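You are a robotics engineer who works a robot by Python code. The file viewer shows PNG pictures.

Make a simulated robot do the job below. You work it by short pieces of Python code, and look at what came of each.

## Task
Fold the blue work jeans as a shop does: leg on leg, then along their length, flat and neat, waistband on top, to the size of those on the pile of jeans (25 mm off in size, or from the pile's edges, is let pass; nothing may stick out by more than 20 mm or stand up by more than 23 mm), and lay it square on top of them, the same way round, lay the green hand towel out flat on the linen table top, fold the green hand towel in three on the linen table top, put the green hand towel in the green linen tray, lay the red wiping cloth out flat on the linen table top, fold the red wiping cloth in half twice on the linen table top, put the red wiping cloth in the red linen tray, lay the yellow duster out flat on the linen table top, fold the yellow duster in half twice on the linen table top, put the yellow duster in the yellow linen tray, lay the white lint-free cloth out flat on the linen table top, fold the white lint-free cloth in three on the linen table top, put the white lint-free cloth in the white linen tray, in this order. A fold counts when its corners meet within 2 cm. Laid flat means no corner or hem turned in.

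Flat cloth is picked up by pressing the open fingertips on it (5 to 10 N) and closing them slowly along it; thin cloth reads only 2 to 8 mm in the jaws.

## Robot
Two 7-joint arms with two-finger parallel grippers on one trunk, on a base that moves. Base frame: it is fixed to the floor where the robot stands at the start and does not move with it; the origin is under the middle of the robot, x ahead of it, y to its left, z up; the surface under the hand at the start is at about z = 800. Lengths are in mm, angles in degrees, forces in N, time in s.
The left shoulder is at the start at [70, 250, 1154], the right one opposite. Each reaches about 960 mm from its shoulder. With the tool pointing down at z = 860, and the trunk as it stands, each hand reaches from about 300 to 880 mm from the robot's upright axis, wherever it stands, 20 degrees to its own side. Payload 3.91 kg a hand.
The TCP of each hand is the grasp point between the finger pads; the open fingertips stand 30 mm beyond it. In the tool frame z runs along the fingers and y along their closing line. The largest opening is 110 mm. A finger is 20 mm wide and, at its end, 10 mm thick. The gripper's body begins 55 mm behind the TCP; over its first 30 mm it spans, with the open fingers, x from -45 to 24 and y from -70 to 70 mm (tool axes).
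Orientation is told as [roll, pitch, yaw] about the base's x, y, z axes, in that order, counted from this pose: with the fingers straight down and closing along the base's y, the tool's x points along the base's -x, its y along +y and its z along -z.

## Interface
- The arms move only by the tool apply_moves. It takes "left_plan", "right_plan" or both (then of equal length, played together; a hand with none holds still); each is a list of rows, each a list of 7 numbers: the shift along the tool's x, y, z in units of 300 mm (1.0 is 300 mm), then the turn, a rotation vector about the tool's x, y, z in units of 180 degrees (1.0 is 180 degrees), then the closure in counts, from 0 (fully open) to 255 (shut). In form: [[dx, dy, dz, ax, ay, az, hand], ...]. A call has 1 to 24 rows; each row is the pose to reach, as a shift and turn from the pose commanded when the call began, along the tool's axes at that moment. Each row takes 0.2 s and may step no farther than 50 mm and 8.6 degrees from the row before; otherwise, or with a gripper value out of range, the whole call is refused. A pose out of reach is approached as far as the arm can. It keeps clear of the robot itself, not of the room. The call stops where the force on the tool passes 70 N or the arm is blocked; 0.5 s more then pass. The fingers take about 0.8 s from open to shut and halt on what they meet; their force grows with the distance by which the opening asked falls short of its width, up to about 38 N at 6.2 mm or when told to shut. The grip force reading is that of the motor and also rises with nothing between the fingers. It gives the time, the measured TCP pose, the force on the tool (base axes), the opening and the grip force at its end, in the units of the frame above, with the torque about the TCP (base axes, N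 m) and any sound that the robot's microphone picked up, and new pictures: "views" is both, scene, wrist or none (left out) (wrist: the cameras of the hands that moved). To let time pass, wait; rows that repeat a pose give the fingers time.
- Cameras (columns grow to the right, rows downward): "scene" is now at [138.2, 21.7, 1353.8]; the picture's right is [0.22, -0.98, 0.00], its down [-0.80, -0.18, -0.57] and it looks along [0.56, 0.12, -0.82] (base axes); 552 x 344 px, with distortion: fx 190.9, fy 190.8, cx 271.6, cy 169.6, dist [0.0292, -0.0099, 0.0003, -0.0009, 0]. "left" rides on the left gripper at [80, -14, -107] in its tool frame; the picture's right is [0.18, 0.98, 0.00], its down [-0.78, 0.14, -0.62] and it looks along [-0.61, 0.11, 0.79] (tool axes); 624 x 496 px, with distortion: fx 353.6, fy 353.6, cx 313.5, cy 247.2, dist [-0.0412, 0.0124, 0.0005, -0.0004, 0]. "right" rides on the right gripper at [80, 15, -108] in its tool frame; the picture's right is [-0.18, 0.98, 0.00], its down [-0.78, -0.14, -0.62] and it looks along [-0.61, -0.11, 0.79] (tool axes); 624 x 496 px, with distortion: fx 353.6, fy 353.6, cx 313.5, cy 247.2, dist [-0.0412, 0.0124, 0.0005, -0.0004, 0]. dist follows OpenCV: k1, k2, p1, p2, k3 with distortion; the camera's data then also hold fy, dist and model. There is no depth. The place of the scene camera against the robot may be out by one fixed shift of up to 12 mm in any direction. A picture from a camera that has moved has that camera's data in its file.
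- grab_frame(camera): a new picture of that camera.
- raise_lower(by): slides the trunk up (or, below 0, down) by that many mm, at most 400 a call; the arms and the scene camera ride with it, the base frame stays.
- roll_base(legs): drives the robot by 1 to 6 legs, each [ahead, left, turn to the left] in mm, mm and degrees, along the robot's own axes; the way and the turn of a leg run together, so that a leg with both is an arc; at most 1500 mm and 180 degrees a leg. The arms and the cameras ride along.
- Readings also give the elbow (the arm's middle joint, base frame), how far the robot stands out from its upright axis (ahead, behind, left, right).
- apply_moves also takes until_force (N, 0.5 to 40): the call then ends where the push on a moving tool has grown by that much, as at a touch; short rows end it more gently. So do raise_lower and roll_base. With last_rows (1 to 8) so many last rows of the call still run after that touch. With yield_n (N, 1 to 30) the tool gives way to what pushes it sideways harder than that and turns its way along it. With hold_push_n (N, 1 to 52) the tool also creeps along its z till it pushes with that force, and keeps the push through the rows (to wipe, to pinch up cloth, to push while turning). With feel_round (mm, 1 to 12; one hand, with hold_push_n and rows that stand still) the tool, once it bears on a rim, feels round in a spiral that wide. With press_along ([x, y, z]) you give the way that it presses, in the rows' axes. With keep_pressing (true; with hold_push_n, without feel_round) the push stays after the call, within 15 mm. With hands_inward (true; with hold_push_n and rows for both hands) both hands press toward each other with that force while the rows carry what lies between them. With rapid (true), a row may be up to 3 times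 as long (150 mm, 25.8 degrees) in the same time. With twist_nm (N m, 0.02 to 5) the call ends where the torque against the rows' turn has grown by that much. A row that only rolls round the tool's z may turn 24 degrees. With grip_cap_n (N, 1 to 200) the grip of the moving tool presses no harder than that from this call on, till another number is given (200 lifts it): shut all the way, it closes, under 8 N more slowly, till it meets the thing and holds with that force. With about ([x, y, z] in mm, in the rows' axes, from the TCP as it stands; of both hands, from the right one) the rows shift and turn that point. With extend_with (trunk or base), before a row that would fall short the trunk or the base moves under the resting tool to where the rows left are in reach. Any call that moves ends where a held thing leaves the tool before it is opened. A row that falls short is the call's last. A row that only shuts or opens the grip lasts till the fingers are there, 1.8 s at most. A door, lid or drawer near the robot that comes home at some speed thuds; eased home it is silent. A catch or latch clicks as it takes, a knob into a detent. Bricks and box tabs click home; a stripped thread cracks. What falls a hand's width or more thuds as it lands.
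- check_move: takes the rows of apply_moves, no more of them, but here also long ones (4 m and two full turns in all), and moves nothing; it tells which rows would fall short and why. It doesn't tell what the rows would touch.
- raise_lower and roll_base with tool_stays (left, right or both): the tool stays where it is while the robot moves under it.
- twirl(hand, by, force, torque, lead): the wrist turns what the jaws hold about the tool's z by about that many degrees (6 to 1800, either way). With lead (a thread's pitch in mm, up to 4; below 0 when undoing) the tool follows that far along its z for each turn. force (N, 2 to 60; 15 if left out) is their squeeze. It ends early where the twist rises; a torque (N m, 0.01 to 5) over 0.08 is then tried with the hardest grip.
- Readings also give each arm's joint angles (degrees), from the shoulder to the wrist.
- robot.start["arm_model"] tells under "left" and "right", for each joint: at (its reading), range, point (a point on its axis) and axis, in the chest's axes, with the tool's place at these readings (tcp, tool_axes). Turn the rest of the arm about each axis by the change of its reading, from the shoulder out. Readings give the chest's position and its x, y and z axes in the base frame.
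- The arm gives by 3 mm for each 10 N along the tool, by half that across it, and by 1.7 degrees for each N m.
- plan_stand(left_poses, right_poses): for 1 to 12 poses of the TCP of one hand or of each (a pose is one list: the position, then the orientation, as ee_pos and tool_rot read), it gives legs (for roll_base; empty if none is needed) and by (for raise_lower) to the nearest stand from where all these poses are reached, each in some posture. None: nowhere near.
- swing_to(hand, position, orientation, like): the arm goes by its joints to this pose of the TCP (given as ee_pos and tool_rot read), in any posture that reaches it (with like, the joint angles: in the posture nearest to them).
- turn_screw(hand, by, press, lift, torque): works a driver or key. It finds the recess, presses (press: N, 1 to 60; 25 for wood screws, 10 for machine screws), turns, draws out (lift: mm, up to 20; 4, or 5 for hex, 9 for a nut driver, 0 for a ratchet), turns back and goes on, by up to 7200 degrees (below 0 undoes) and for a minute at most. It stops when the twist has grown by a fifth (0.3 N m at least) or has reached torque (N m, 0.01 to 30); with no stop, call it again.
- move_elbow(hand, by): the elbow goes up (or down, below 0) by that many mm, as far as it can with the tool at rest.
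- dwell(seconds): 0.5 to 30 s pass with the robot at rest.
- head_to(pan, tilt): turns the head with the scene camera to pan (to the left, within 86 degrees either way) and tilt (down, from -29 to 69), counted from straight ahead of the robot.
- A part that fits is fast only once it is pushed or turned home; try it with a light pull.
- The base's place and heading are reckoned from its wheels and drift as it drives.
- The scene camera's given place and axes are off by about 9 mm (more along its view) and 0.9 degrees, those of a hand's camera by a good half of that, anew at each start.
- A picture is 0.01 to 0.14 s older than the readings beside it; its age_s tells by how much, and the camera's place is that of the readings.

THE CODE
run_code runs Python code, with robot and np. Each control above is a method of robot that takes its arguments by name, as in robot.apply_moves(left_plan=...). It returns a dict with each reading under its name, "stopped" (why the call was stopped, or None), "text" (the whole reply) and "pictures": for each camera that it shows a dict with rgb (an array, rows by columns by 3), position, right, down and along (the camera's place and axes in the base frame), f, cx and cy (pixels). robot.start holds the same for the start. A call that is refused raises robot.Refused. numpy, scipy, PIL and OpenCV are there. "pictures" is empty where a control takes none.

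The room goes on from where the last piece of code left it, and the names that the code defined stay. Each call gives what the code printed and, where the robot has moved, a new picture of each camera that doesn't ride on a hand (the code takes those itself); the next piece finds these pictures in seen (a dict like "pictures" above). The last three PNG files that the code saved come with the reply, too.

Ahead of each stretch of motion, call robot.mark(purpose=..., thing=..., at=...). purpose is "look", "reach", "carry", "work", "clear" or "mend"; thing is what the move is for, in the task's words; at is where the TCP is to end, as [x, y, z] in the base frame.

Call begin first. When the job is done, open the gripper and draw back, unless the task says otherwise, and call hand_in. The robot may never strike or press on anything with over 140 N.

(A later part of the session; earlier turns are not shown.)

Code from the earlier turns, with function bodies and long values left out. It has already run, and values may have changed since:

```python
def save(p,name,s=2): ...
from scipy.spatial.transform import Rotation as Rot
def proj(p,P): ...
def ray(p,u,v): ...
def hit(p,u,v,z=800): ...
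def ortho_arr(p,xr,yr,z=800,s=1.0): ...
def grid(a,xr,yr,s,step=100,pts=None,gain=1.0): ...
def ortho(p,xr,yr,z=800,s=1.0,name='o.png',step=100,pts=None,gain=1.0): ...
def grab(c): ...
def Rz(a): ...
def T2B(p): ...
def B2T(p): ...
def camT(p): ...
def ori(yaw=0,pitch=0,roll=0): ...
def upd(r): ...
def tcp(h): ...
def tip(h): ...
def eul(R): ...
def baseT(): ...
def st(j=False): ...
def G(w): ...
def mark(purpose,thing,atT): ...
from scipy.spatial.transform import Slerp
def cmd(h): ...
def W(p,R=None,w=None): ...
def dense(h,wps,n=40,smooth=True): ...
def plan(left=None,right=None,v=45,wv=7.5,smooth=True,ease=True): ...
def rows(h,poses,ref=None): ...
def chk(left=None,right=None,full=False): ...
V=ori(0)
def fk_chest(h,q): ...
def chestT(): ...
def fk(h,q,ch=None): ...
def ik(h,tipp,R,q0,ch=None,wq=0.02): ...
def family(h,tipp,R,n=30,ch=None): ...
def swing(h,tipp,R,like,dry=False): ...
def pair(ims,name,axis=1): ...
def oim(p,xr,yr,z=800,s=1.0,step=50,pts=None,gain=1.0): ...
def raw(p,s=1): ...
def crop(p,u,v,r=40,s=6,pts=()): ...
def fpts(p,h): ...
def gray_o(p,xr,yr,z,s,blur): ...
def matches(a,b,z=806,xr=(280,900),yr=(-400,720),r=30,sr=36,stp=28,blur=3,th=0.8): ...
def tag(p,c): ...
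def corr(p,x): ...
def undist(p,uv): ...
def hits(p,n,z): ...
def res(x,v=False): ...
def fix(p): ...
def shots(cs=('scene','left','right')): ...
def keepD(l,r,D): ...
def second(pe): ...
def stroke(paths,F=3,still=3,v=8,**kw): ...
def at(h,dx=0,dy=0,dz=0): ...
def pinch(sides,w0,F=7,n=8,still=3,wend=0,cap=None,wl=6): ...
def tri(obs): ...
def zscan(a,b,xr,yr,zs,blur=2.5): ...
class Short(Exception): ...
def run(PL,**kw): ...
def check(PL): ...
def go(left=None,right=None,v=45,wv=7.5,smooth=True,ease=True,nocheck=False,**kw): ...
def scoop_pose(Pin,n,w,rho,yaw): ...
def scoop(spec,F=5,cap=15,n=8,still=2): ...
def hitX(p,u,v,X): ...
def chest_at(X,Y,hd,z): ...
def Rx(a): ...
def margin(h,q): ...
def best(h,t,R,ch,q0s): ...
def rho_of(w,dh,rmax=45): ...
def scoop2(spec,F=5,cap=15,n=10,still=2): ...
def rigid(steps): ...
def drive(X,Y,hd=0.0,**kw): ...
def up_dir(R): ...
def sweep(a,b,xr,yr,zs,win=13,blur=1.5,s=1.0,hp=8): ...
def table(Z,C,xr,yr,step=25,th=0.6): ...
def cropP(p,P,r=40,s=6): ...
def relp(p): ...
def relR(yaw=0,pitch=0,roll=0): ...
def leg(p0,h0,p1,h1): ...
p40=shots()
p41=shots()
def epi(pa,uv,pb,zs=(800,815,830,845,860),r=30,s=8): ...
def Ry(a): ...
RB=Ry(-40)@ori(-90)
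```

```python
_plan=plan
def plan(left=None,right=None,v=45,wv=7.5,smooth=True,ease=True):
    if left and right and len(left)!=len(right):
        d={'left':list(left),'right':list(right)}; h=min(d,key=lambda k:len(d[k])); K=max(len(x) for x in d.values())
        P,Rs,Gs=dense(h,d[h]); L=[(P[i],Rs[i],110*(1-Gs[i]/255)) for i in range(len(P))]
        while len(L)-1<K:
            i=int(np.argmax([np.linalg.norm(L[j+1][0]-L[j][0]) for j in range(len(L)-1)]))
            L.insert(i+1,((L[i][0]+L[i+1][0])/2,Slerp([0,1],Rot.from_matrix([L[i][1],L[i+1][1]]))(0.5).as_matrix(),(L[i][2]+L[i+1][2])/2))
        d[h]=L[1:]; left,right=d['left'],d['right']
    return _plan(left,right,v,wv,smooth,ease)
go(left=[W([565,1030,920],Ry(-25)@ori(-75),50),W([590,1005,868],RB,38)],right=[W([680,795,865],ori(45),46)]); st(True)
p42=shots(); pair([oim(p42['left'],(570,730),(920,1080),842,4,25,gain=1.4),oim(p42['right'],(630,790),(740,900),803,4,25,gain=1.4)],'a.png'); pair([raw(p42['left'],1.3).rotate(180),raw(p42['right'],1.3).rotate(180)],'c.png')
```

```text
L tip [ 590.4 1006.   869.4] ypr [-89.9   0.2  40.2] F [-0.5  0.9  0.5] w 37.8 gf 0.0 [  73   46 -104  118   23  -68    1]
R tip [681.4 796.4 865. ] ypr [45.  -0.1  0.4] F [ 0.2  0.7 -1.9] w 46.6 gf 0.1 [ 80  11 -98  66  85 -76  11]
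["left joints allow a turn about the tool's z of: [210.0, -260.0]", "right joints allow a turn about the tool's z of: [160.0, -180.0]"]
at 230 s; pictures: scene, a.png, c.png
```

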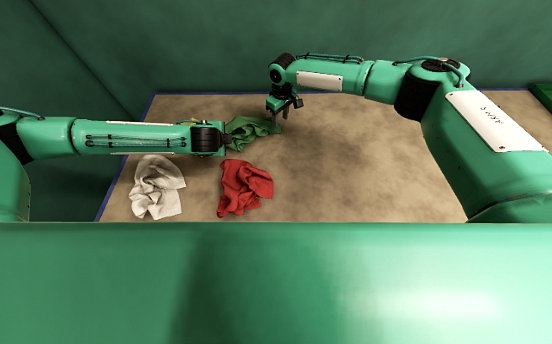

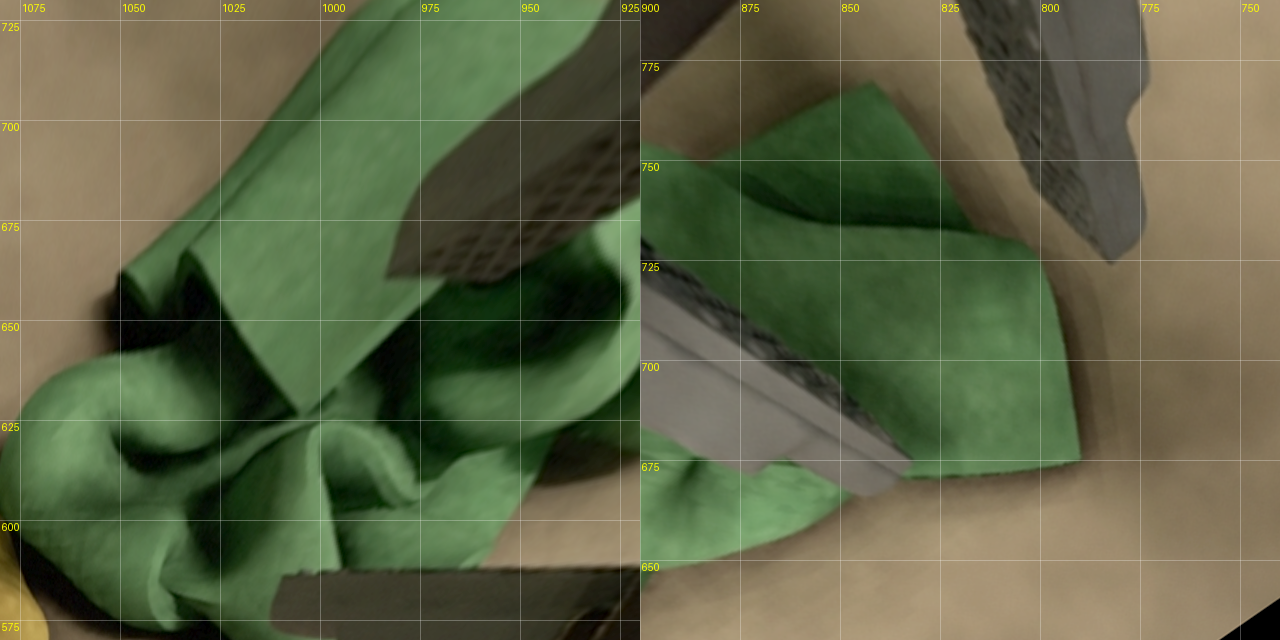

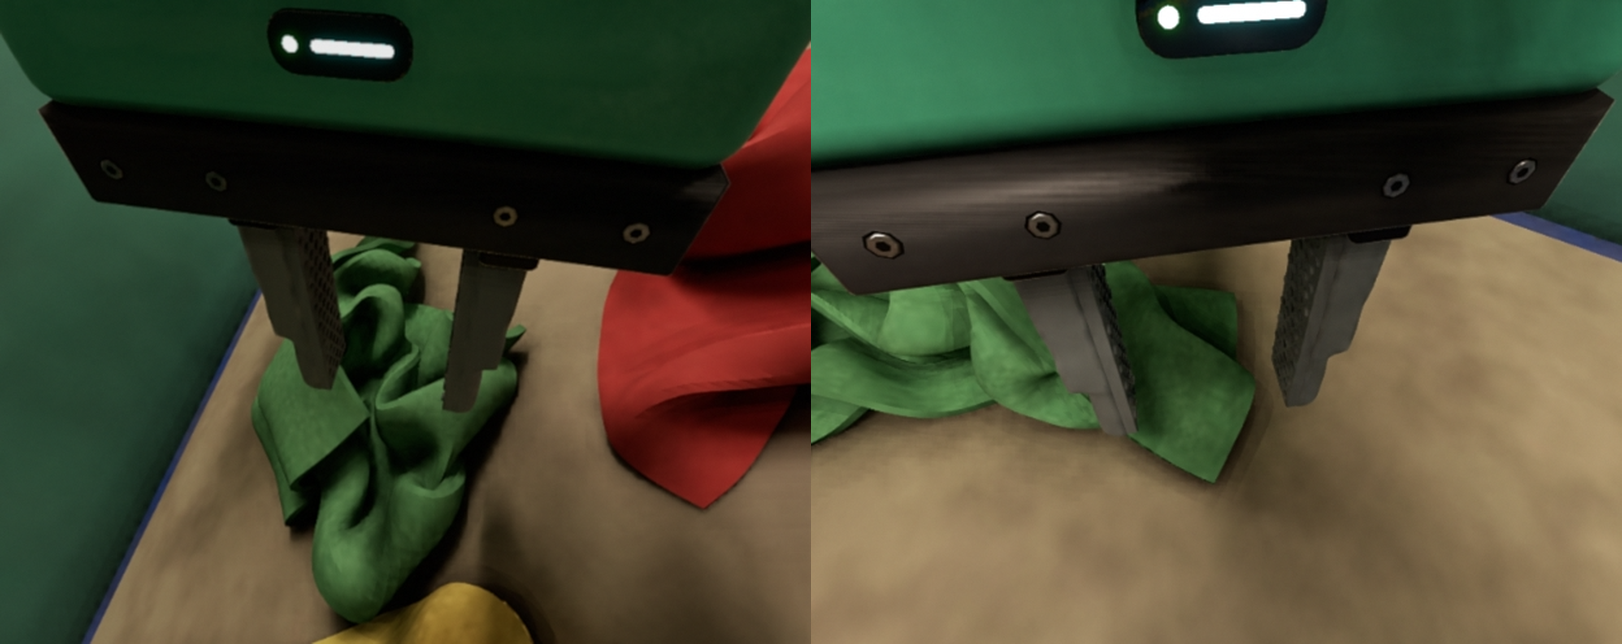

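```python
xr,yr=(590,720),(950,1060)
Z,C=sweep(p41['left'],p42['left'],xr,yr,np.arange(800,885,1.0),win=4,blur=0.8,hp=4); table(Z,C,xr,yr,step=9,th=0.6)
Z,C=sweep(p40['scene'],p42['left'],xr,yr,np.arange(800,885,1.0),win=7,blur=2.5,hp=9); table(Z,C,xr,yr,step=9,th=0.6)
```

```text
1048 1039 1030 1021 1012 1003  994  985  976  967  958
708  800  866  811  860  847  884  844  846  842    .    .
699  875  812  861  844  849  844  844  846    .  845    .
690    .    .  841  844  845  845  846  884  884  884    .
681  824  819  842  838  841  847  855    .    .    .    .
672  822  822  822  838  836    .    .    .    .    .    .
663  822  822  838  838  838  835    .    .    .    .    .
654  824  817  816  838  838  837    .    .    .  852  851
645  815  813  816  839  839  839    .    .    .  854  817
636    .  815  816  812  840  841    .  876  876    .  818
627  801  800    .  809  806  802    .    .    .    .    .
618  803  820  819    .  812  836  835    .  855    .    .
609  801  802  802    .  826  836  832    .    .    .    .
600  801  802  802  821  833  837    .    .    .    .  842
591  804  803  804  803  815  812  806    .  818  843  843
    1048 1039 1030 1021 1012 1003  994  985  976  967  958
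708  831  831  830  829  827  827  832  835  844    .    .
699  837  836  834  833  878  831  835  862    .    .    .
690  845  840  873  875  836    .    .    .    .    .  863
681    .    .  877    .    .    .  800    .    .    .    .
672    .    .    .    .    .    .  802    .    .    .    .
663  853    .    .  800  840    .    .    .    .    .  821
654  819    .    .  839  839  845    .    .    .  824  843
645  820  818  835  839  840  842  848    .  822  848  847
636  803  814    .    .  841    .  848  846  825  849  850
627  808  813  816    .    .    .  850  832  827  852  852
618  810  818  818  818    .  839  838  835  866  857  857
609  810  822  821    .    .  837  838  869  868  864    .
600  810  804  816  814  812  811  807  872  870  865    .
591  803  801  800  815  814  813  808  873  872  865    .
at 230 s; pictures: none, as the robot has not moved
```

```python
nB=[-0.57,0.82]
tB,RBs=scoop_pose([654,998,841],nB,36,30,35)
tA,RA=scoop_pose([700,809,801.5],[-1,0],38,2,90)
print(tB,eul(RBs),tA,eul(RA))
go(left=[W([615,1015,895],Rz(-30)@Rx(-15)@V,36),W(tB+[0,0,40],RBs,36)],right=[W([681,805,850],ori(70),38),W(tA+[0,0,30],RA,38)])
go(left=[W(tB)],right=[W(tA+[0,0,1])],v=15); st()
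scoop({'left':(nB,36,30,30,35,3)},F=None,cap=15,n=5,still=0)
scoop({'right':([-1,0],38,2,3,90,3)},F=5,cap=15,n=7,still=2); st()
p43=shots(); pair([raw(p43['left'],1.3).rotate(180),raw(p43['right'],1.3).rotate(180)],'c.png')
```

```text
[ 645.10255969 1010.79982641  832.        ] [ 34.97374272   0.09799398 -29.99985485] [681.01157429 809.         800.83690956] [90.  0. -2.]
L tip [ 645.6 1011.4  830.8] ypr [ 34.9   0.2 -29.8] F [-0.7  0.   0. ] w 35.8 gf 0.8 
R tip [682.6 808.9 802.6] ypr [89.8  0.2 -2.2] F [-0.3  0.4  5.1] w 38.4 gf 0.0 
["left joints allow a turn about the tool's z of: [250.0, -100.0]", "right joints allow a turn about the tool's z of: [210.0, -130.0]"]
L tip [652.5 999.4 838.8] ypr [ 34.8   0.  -30.4] F [-0.7 -0.2  0.1] w 2.3 gf 17.7 
R tip [699.1 809.9 802.5] ypr [90.2  0.1 -2.9] F [-1.4 -0.8  5. ] w 3.7 gf 13.6 
["right joints allow a turn about the tool's z of: [210.0, -130.0]"]
at 240 s; pictures: scene, c.png
```

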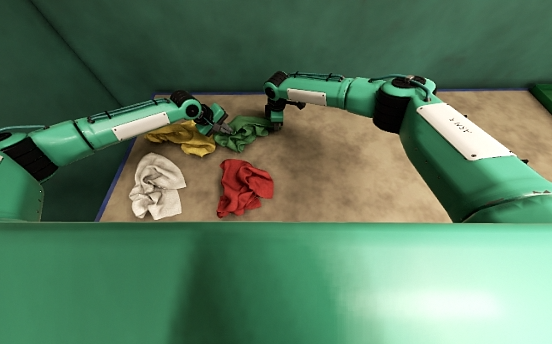

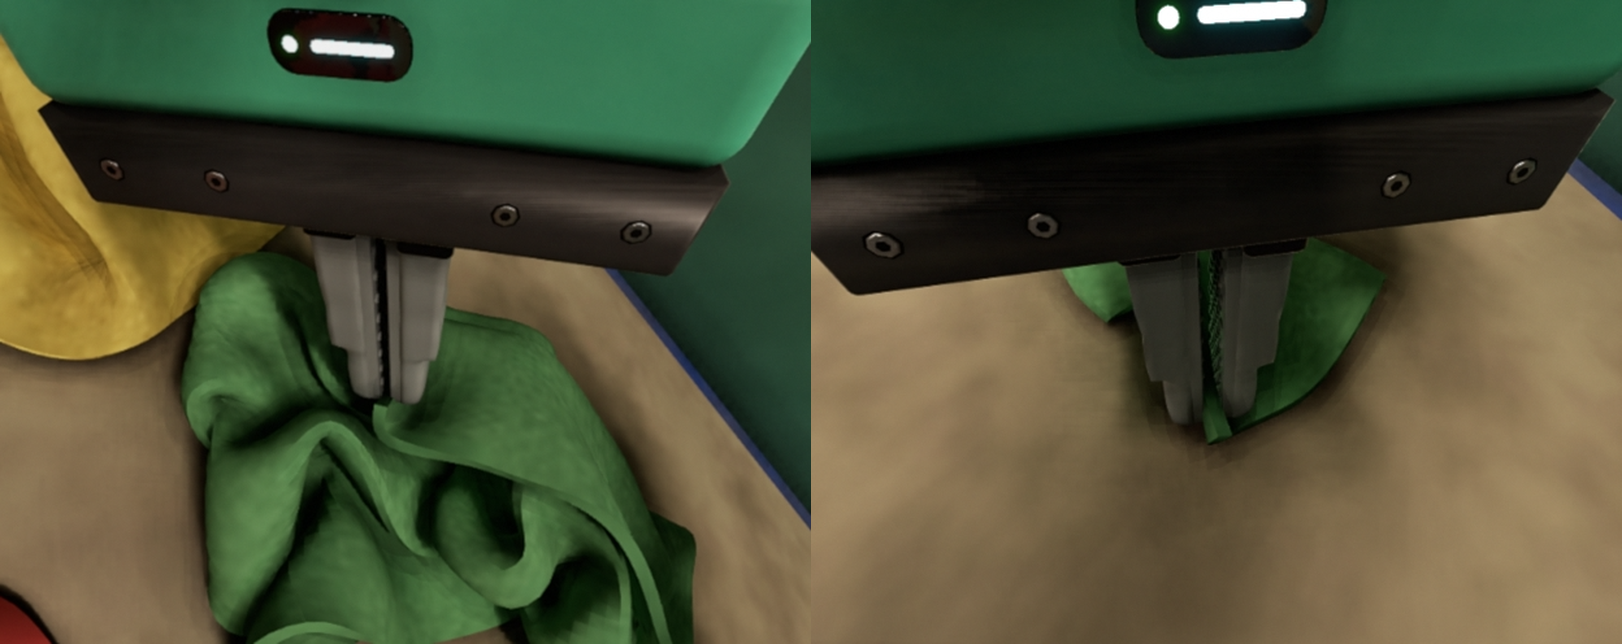

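```python
mark('work','green hand towel, laying out flat',[700,780,1300])
def LR(c,D,pitch,RL0,RR0,dx=0):
    c=np.array(c,float); return W(c+[dx,D/2,0],Ry(pitch)@RL0),W(c-[dx,D/2,0],Ry(pitch)@RR0)
RLg=ori(0,0,-30); RRg=Rx(10)@ori(90)
wl=[W([655,998,880]),W([670,980,960],Rz(15)@Rx(-30)@V)]; wr=[W([698,805,850]),W([690,778,955])]
for c,D,p in [((690,850,1080),205,-15),((700,820,1200),208,-35)]:
    a,b=LR(c,D,p,RLg,RRg); wl.append(a); wr.append(b)
go(wl,wr,v=35); st(True)
p44=shots(); save(p44['scene'],'b.png',2); pair([raw(p44['left'],1.1).rotate(180),raw(p44['right'],1.1).rotate(180)],'c.png')
```

```text
L tip [ 702.5  922.8 1199.8] ypr [  0.4 -34.5 -29.7] F [0.5 0.6 0.1] w 2.3 gf 17.8 [ 88  42 -71  99  81 -64  49]
R tip [ 700.8  714.2 1200.4] ypr [ 95.7  -8.2 -35.5] F [-0.4 -0.2 -1.2] w 3.4 gf 16.8 [102  35 -87 100  74 -74 -25]
["left joints allow a turn about the tool's z of: [220.0, -120.0]", "right joints allow a turn about the tool's z of: [230.0, -140.0]"]
at 244 s; pictures: scene, b.png, c.png
```

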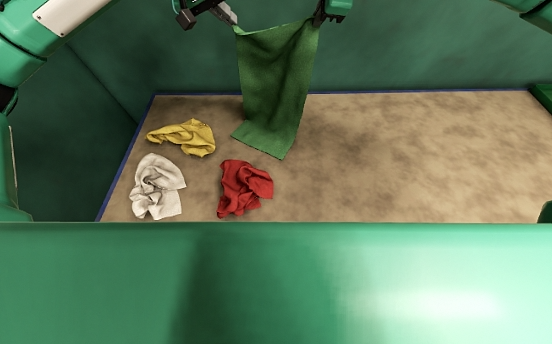

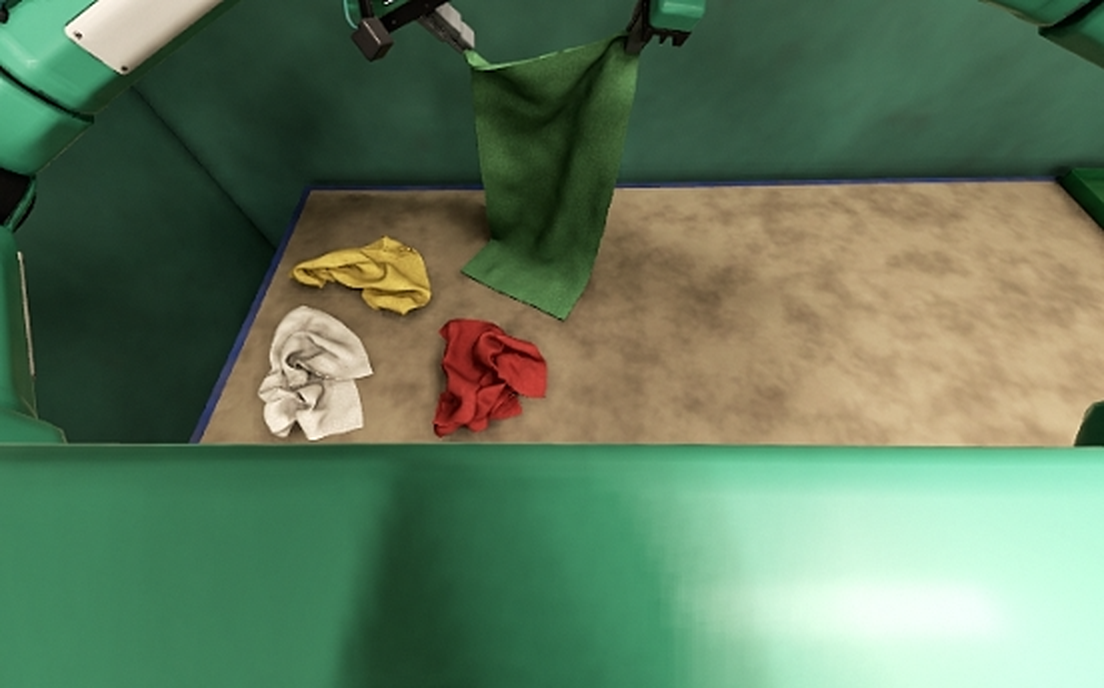

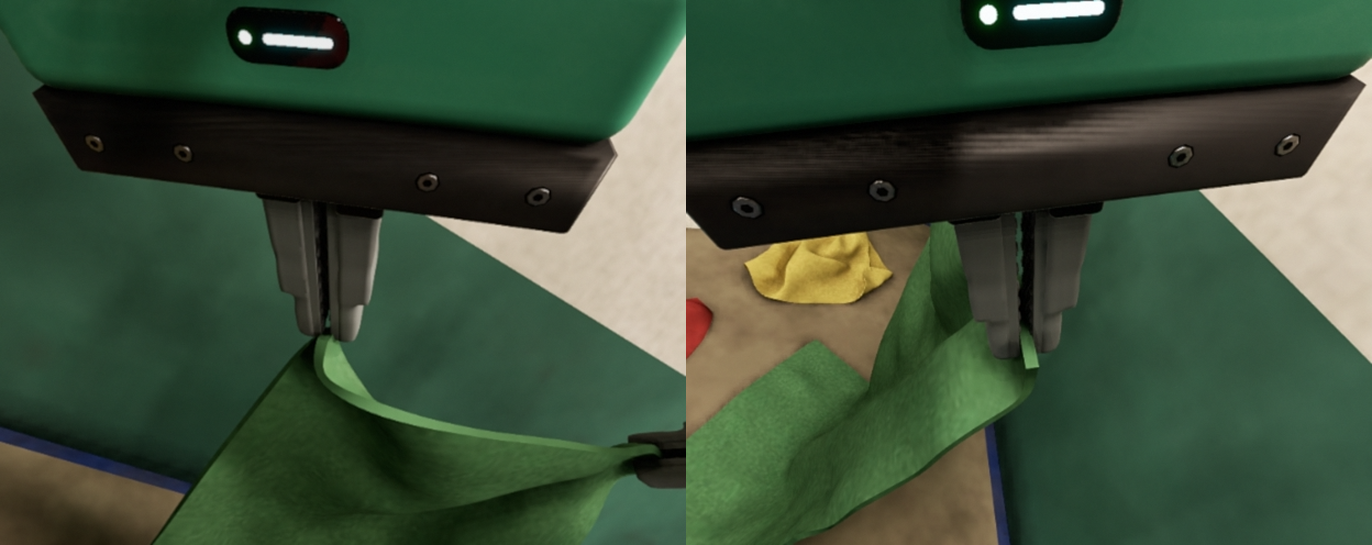

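```python
s=p44['scene']
c1=hit(s,230.5,135.3,803); c2=hit(s,281.3,160,803); print(c1,c2,np.linalg.norm(c1-c2))
pair([oim(s,(500,800),(700,1100),803,2,50,gain=1.4),crop(p44['left'],325,185,50,6),crop(p44['right'],315,185,50,6)],'a.png')
```

```text
[ 659.81760759 1004.63776155  803.        ] [534.98784623 789.79456223 803.        ] 248.47549097447165
at 244 s; pictures: a.png
```

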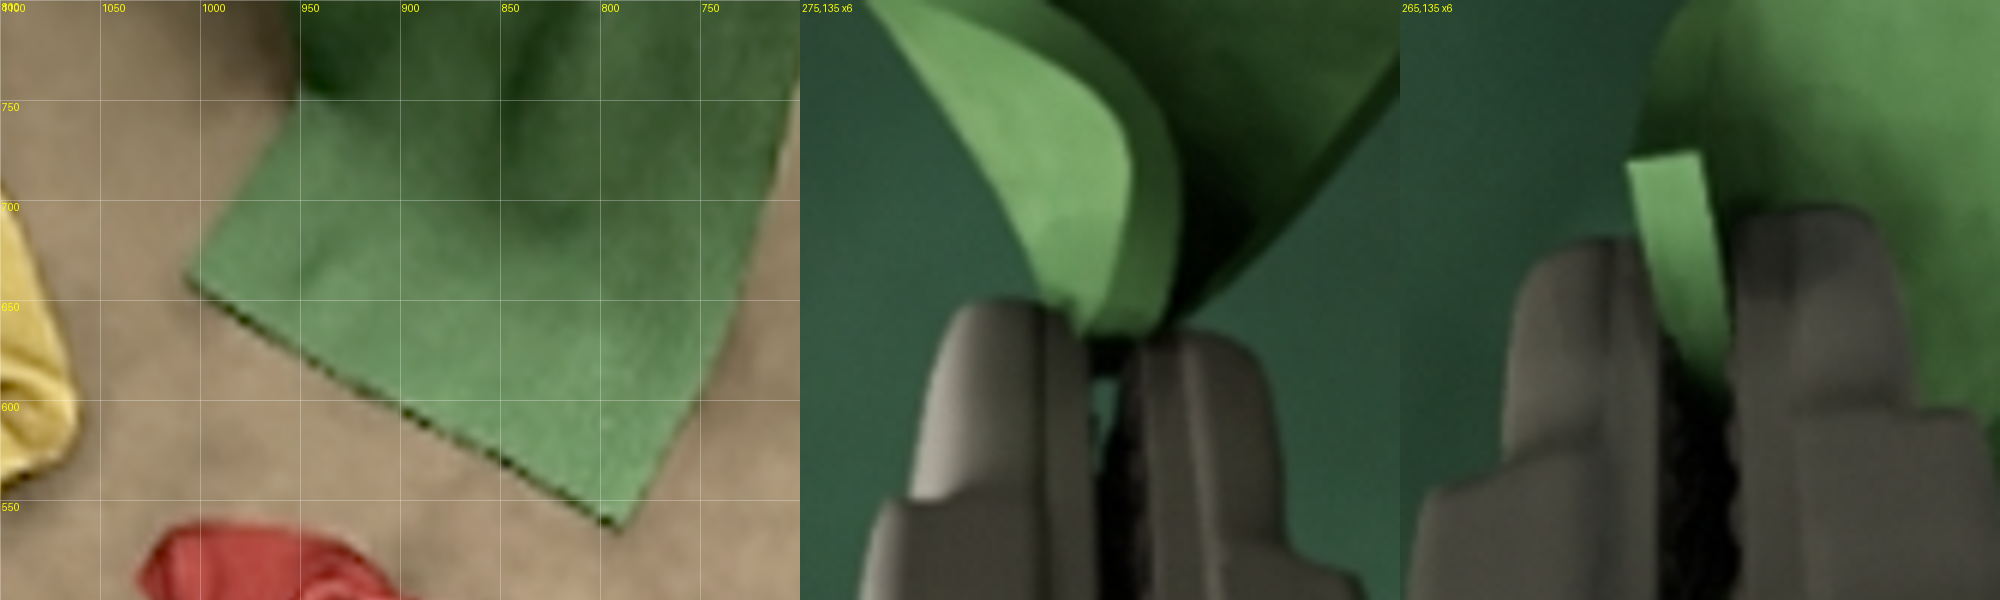

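```python
wl=[];wr=[]
for c,D,p in [((735,818,1280),216,-45),((790,817,1345),219,-52)]:
    a,b=LR(c,D,p,RLg,RRg); wl.append(a); wr.append(b)
go(wl,wr,v=35); st(True)
r=drive(0,430,0); print(baseT()); st()
p45=shots(); save(p45['scene'],'b.png',2); pair([raw(p45['left'],1.1).rotate(180),raw(p45['right'],1.1).rotate(180)],'c.png')
```

```text
L tip [ 788.7  927.4 1344.6] ypr [  0.4 -52.  -30.6] F [-0.3 -3.3 -0.3] w 2.3 gf 17.6 [ 97  35 -67  83  80 -60  35]
R tip [ 789.6  708.6 1347. ] ypr [ 98.1  -6.1 -52.2] F [ 0.3  2.5 -0.7] w 3.2 gf 16.4 [110  30 -84  84  69 -69 -36]
["left joints allow a turn about the tool's z of: [200.0, -140.0]", "right joints allow a turn about the tool's z of: [260.0, -140.0]"]
(array([4.33955693e-01, 4.34602061e+02]), -0.3000000000000007, array([   6.77361237,  433.67537188, 1249.9       ]), np.float64(-0.16987152214477877))
L tip [ 789.8  542.9 1344.7] ypr [ -0.1 -52.1 -30.6] F [ 0.1 -2.3 -0.8] w 2.3 gf 17.3 
R tip [ 790.1  323.7 1345.1] ypr [ 97.8  -6.1 -52.3] F [-0.4  1.3 -0.3] w 3.2 gf 16.6
at 251 s; pictures: scene, b.png, c.png
```

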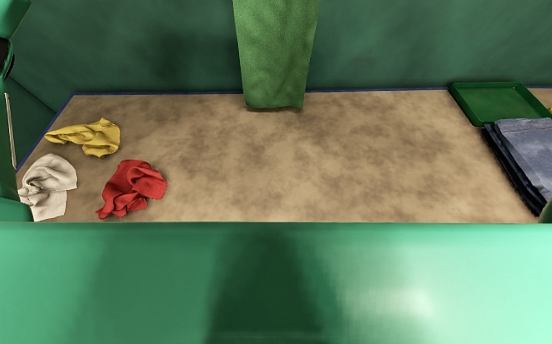

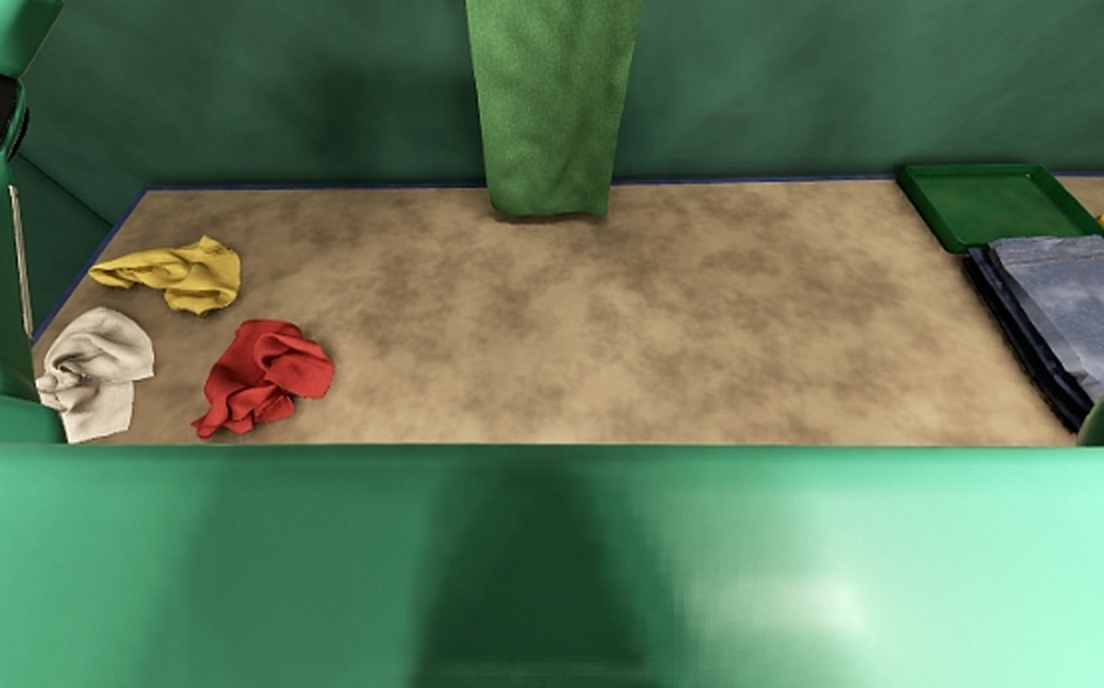

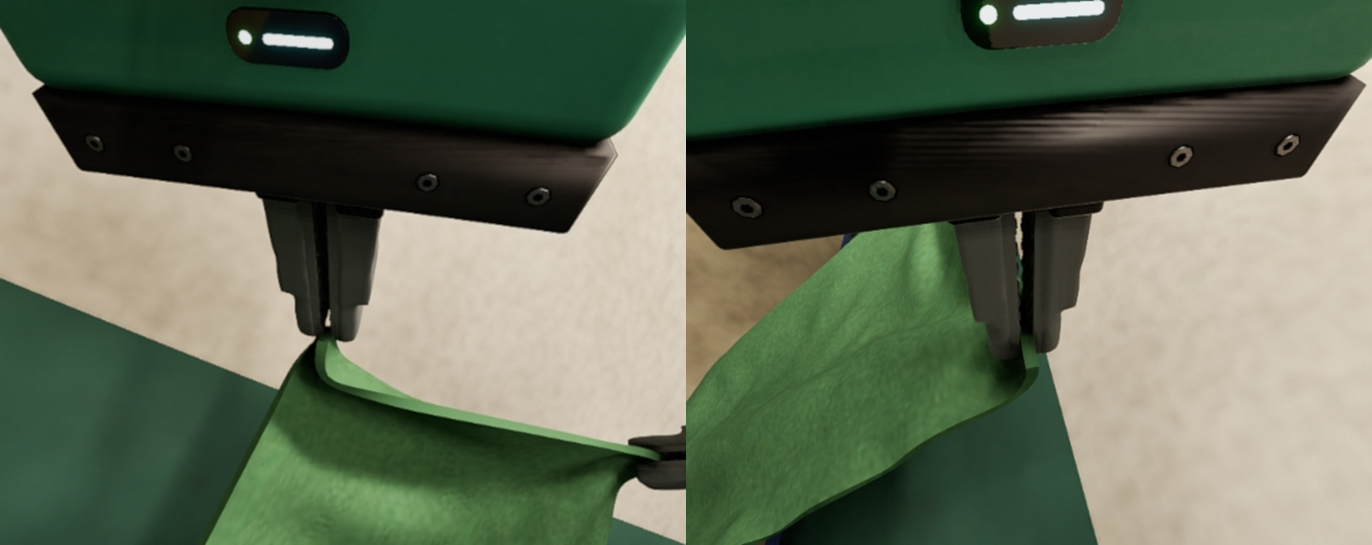

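```python
wl=[];wr=[]; Yc=433
for c,D,p in [((865,Yc,1335),217,-52),((872,Yc,1305),217,-52),((820,Yc,1255),217,-50),((700,Yc,1150),217,-43),((560,Yc,1020),217,-35),((430,Yc,890),217,-28),((372,Yc,835),216,-25),((358,Yc,813),216,-25)]:
    a,b=LR(c,D,p,RLg,RRg); wl.append(a); wr.append(b)
chk(wl,wr)
go(wl,wr,v=35); st(True)
p46=shots(); oim(p46['scene'],(260,950),(150,720),803,1.4,50).save('b.png'); pair([raw(p46['left'],1.1).rotate(180),raw(p46['right'],1.1).rotate(180)],'c.png')
```

```text
20 rows; every row is in reach
L tip [355.8 542.  812.8] ypr [  0.2 -25.  -30.1] F [ 0.4 -0.2  1.9] w 2.3 gf 17.4 [ 36  57 -89 135  14 -49  86]
R tip [357.1 324.4 811.7] ypr [ 94.1  -9.  -25.5] F [-0.1  1.5 -0.6] w 3.2 gf 16.1 [  60   42 -113  136   15  -77   17]
["left joints allow a turn about the tool's z of: [310.0, -170.0]", "right joints allow a turn about the tool's z of: [250.0, -220.0]"]
at 261 s; pictures: scene, b.png, c.png
```

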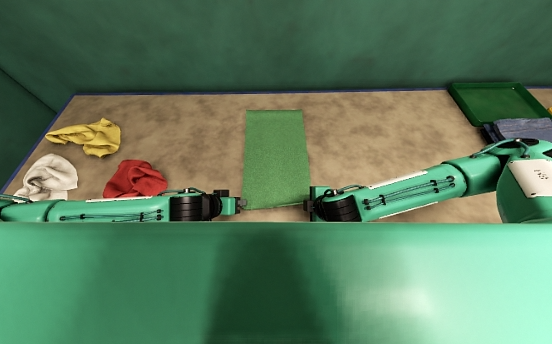

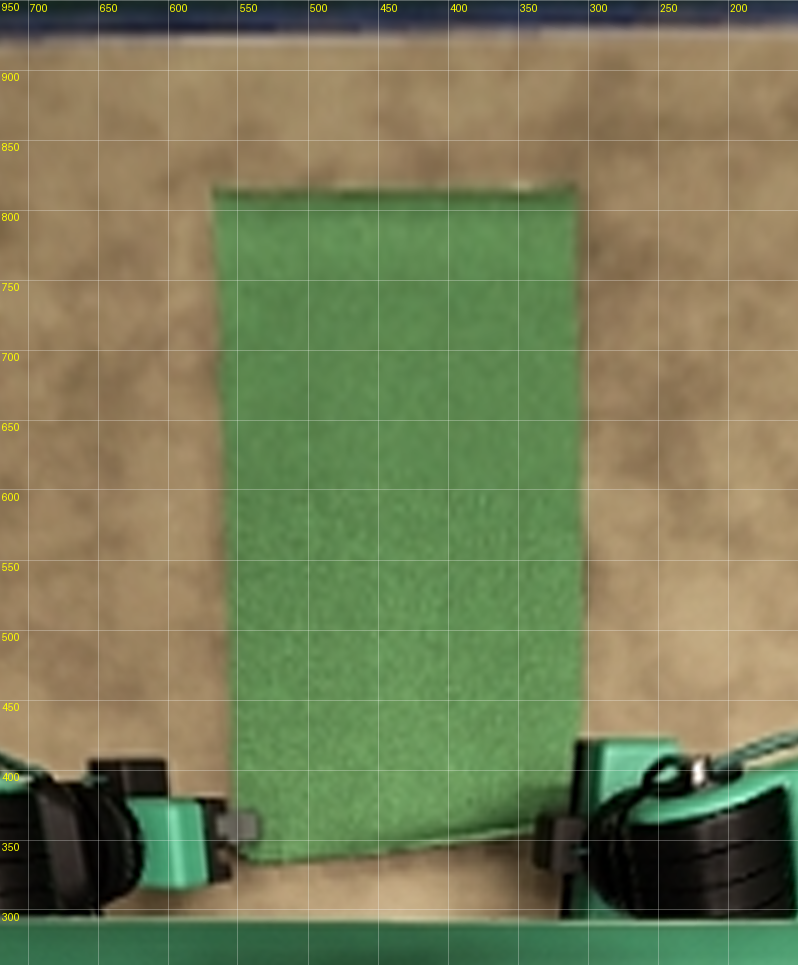

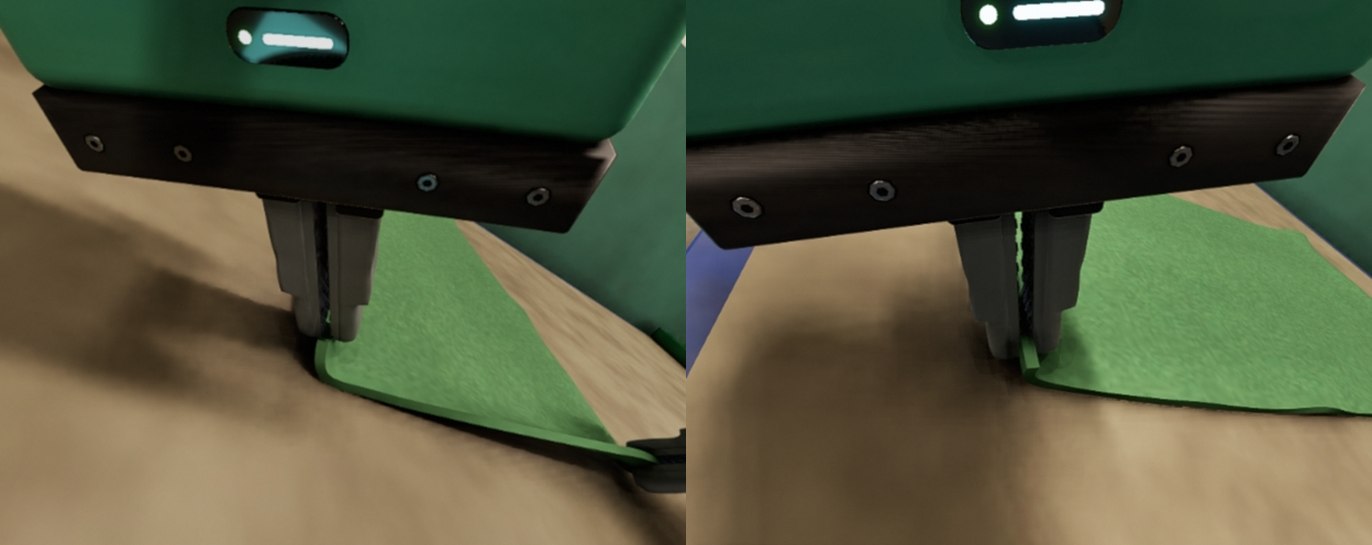

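```python
mark('clear','green hand towel',[400,433,930])
tl,tr=at('left'),at('right')
go(left=[W(tl+[0,4,0],None,12),W(tl+[0,10,2],None,26)],right=[W(tr+[-4,0,0],None,14),W(tr+[-9,0,2],None,28)],v=12,ease=False)
go(left=[W(tl+[-8,25,30]),W([400,575,920],ori(-45,-8,0),38)],right=[W(tr+[-22,-3,30]),W([400,290,920],Ry(-8)@ori(90),38)]); st()
p47=shots(); oim(p47['scene'],(260,950),(150,720),803,1.4,50).save('b.png'); pair([raw(p47['left'],1.1).rotate(180),raw(p47['right'],1.1).rotate(180)],'c.png')
```

```text
Traceback (most recent call last):
  File "code72", line 5, in <module>
    go(left=[W(tl+[-8,25,30]),W([400,575,920],ori(-45,-8,0),38)],right=[W(tr+[-22,-3,30]),W([400,290,920],Ry(-8)@ori(90),38)]); st()
    ~~^^^^^^^^^^^^^^^^^^^^^^^^^^^^^^^^^^^^^^^^^^^^^^^^^^^^^^^^^^^^^^^^^^^^^^^^^^^^^^^^^^^^^^^^^^^^^^^^^^^^^^^^^^^^^^^^^^^^^^^^
  File "code32", line 9, in go
    if 'every row is in reach' not in t: raise Short('NOT MOVED: '+t)
                                         ^^^^^^^^^^^^^^^^^^^^^^^^^^^^
Short: NOT MOVED: right hand would fall short: row 3, 4, 5 (row 3: joint 4 at its end (1 is at the shoulder); short by 8.0 mm and 1.0 degrees; another posture of the arm reaches the last pose; with extend_with the robot looks for a place from which the rows are in reach)
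at 262 s; pictures: scene
```

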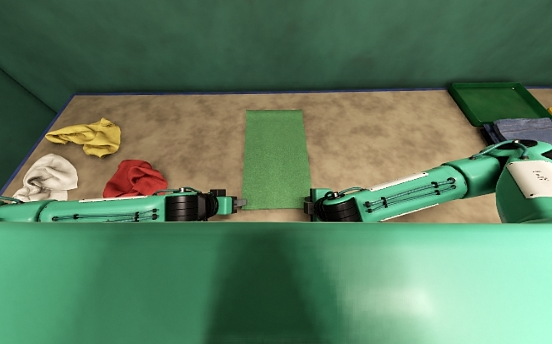

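```python
go(left=[W(tl+[-4,22,30],Ry(-15)@RLg),W([430,560,920],ori(-45,0,0),38)],right=[W(tr+[-12,-3,30],Ry(-14)@RRg),W([430,305,920],ori(90),38)]); st()
p47=shots(); oim(p47['scene'],(260,950),(150,720),803,1.4,50).save('b.png')
mark('reach','green hand towel, far corners',[800,433,830])
go(left=[W([790,548,885],ori(-90),38)],right=[W([790,326,885],ori(90),38)]); st(True)
p48=shots(); pair([oim(p48['left'],(720,880),(440,600),804,4,25),oim(p48['right'],(720,880),(270,430),804,4,25)],'a.png'); pair([raw(p48['left'],1.1).rotate(180),raw(p48['right'],1.1).rotate(180)],'c.png')
```

```text
L tip [429.8 560.  919.8] ypr [-45.3   0.5   0.2] F [0.4 0.2 0.2] w 38.3 gf 0.1 
R tip [429.3 306.1 919.2] ypr [90.   0.1 -0.1] F [-0.  -0.1  0.8] w 37.0 gf 0.0 
["left joints allow a turn about the tool's z of: [210.0, -140.0]", "right joints allow a turn about the tool's z of: [180.0, -170.0]"]
L tip [789.5 550.4 886.7] ypr [-89.6  -0.3   0.2] F [ 0.6  0.3 -0.2] w 38.3 gf 0.0 [ 79   9 -91  40  85 -80 -58]
R tip [791.5 324.2 883.7] ypr [90.   0.1 -0.1] F [-0.1  0.3  0.8] w 37.0 gf 0.0 [ 80   7 -93  37  87 -79 -59]
["left joints allow a turn about the tool's z of: [110.0, -230.0]", "right joints allow a turn about the tool's z of: [230.0, -110.0]"]
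at 268 s; pictures: scene, b.png, a.png, c.png
```

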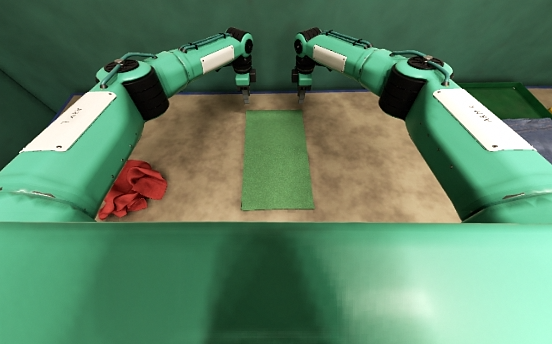

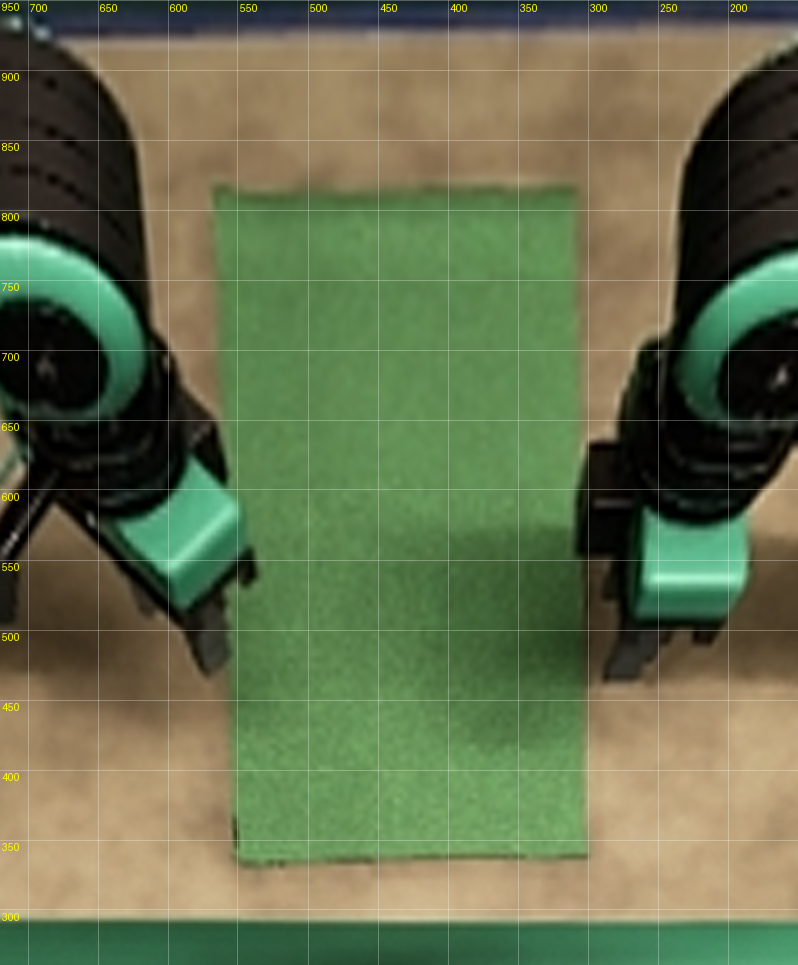

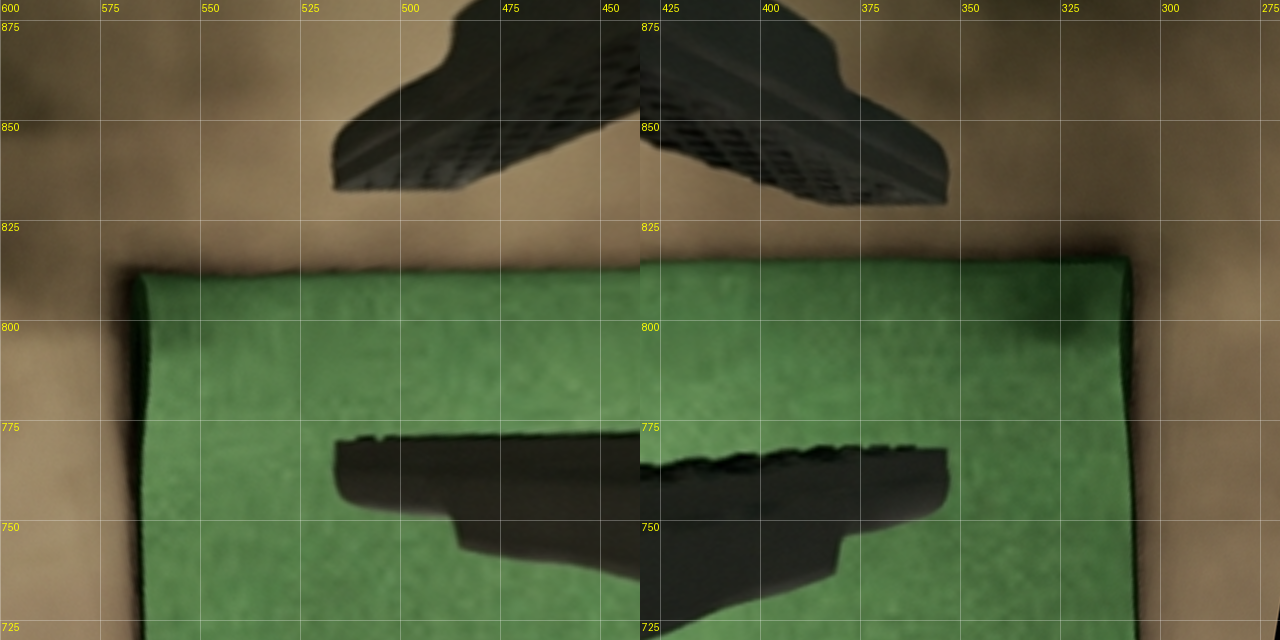

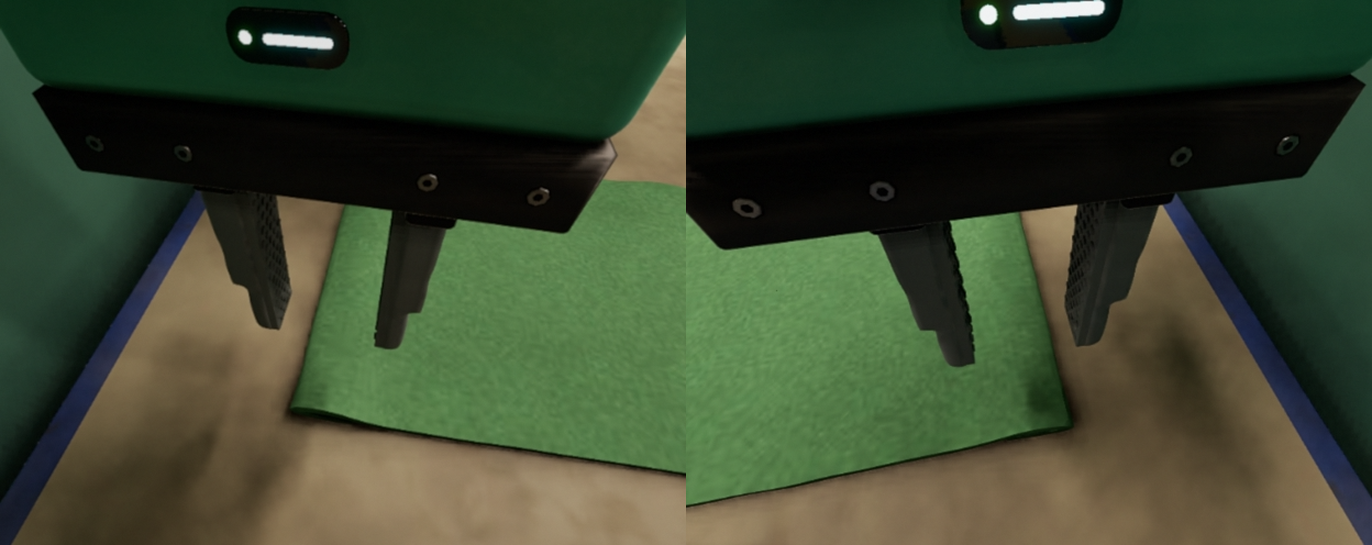

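```python
mark('mend','green hand towel, tucked far hem',[752,433,835])
tl,Rl=scoop_pose([752,541,802.3],[0,1],34,3,0); tr,Rr=scoop_pose([752,331,802.3],[0,-1],34,3,0)
go(left=[W(tl+[0,0,35],Rl,34)],right=[W(tr+[0,0,35],Rr,34)])
go(left=[W(tl+[0,0,0.5])],right=[W(tr+[0,0,0.5])],v=18); st()
scoop({'left':([0,1],34,3,5,0,4),'right':([0,-1],34,3,5,0,4)},F=5,cap=12,n=6,still=2); st()
tl,tr=at('left'),at('right'); Rl,Rr=cmd('left')[1],cmd('right')[1]
go(left=[W(tl+[-3,0,20],Ry(-10)@Rl),W(tl+[-10,0,45],Ry(-25)@Rl)],right=[W(tr+[-3,0,20],Ry(-10)@Rr),W(tr+[-10,0,45],Ry(-25)@Rr)],v=20); st()
p49=shots(); raw(p49['scene'],5).crop((1000,350,1750,800)).save('a.png'); pair([raw(p49['left'],1.1).rotate(180),raw(p49['right'],1.1).rotate(180)],'c.png')
```

```text
L tip [751.3 558.8 803.6] ypr [-0.2 -0.2 -3. ] F [0.4 0.9 4.6] w 34.9 gf 0.0 
R tip [752.5 313.6 803.8] ypr [-0.   0.2  3.2] F [-0.7  0.2  3.2] w 34.6 gf 0.1 
["left joints allow a turn about the tool's z of: [200.0, -140.0]", "right joints allow a turn about the tool's z of: [140.0, -200.0]"]
L tip [751.5 544.3 804.4] ypr [ 0.3 -0.2 -5. ] F [-1.5 -0.2  6.8] w 8.5 gf 12.0 
R tip [753.3 331.1 803.2] ypr [ 0.  -0.1  5.1] F [-0.5  1.3  5.4] w 3.0 gf 28.2 
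["left joints allow a turn about the tool's z of: [200.0, -140.0]", "right joints allow a turn about the tool's z of: [140.0, -200.0]"]
L tip [741.5 542.7 844.8] ypr [  0.2 -24.5  -5. ] F [ 0.2 -0.4 -1.1] w 2.7 gf 16.9 
R tip [743.2 330.6 845.6] ypr [  0.2 -25.1   5. ] F [0.1 0.1 0.4] w 3.6 gf 13.8 
["left joints allow a turn about the tool's z of: [250.0, -160.0]", "right joints allow a turn about the tool's z of: [160.0, -250.0]"]
at 277 s; pictures: scene, a.png, c.png
```

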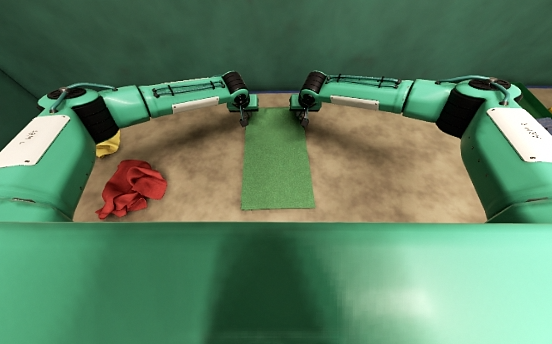

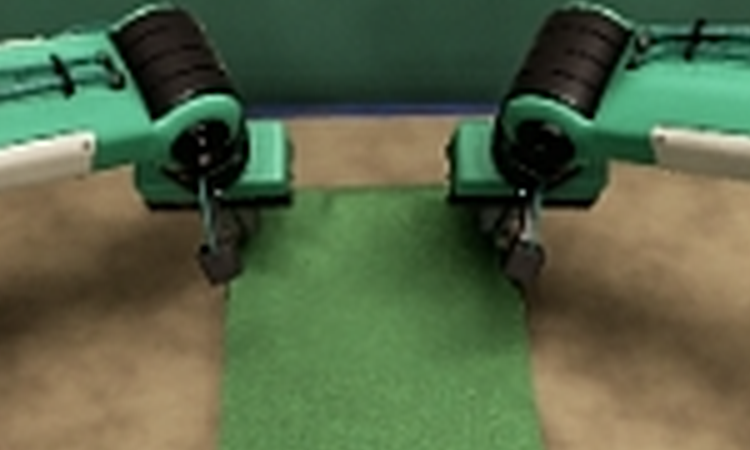

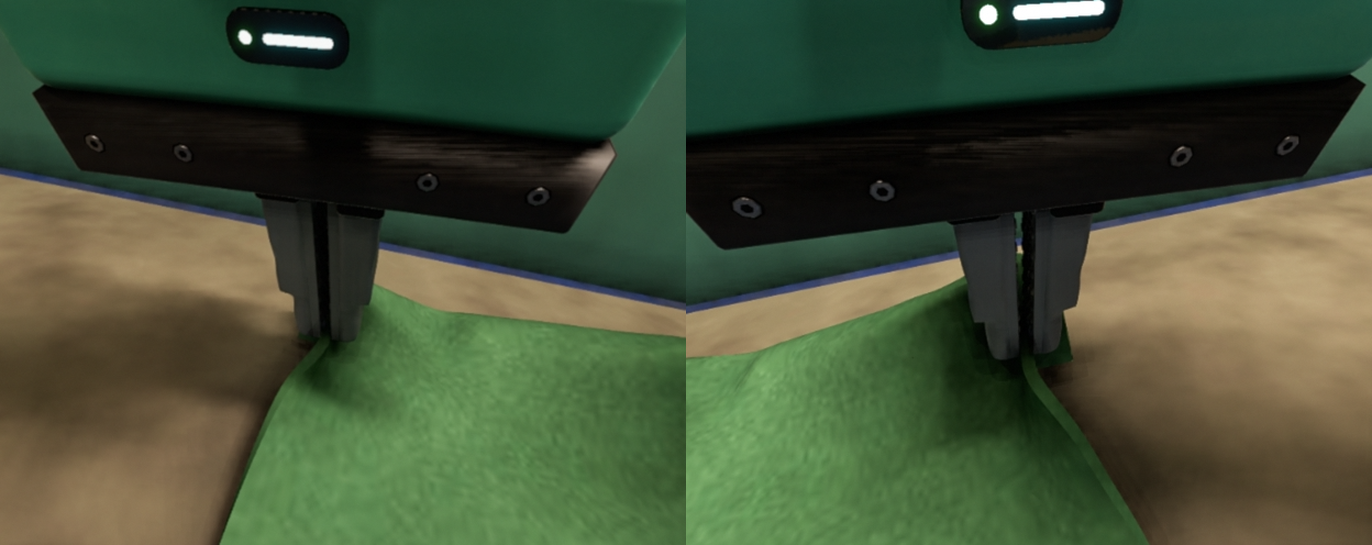

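```python
for z in (801,810,820,830): print(z,np.round(hit(p49['right'],272,169.5,z)),np.round(hit(p49['right'],279,210,z)),np.round(hit(p49['right'],420,187,z)),np.round(hit(p49['scene'],275,107.3,z)))
pair([crop(p49['right'],310,200,70,5),crop(p49['left'],320,200,70,5)],'a.png')
```

```text
801 [774. 309. 801.] [814. 305. 801.] [820. 400. 801.] [829. 431. 801.]
810 [764. 311. 810.] [801. 307. 810.] [807. 395. 810.] [819. 431. 810.]
820 [752. 312. 820.] [787. 308. 820.] [792. 390. 820.] [808. 431. 820.]
830 [740. 314. 830.] [772. 310. 830.] [777. 385. 830.] [797. 431. 830.]
at 277 s; pictures: a.png
```

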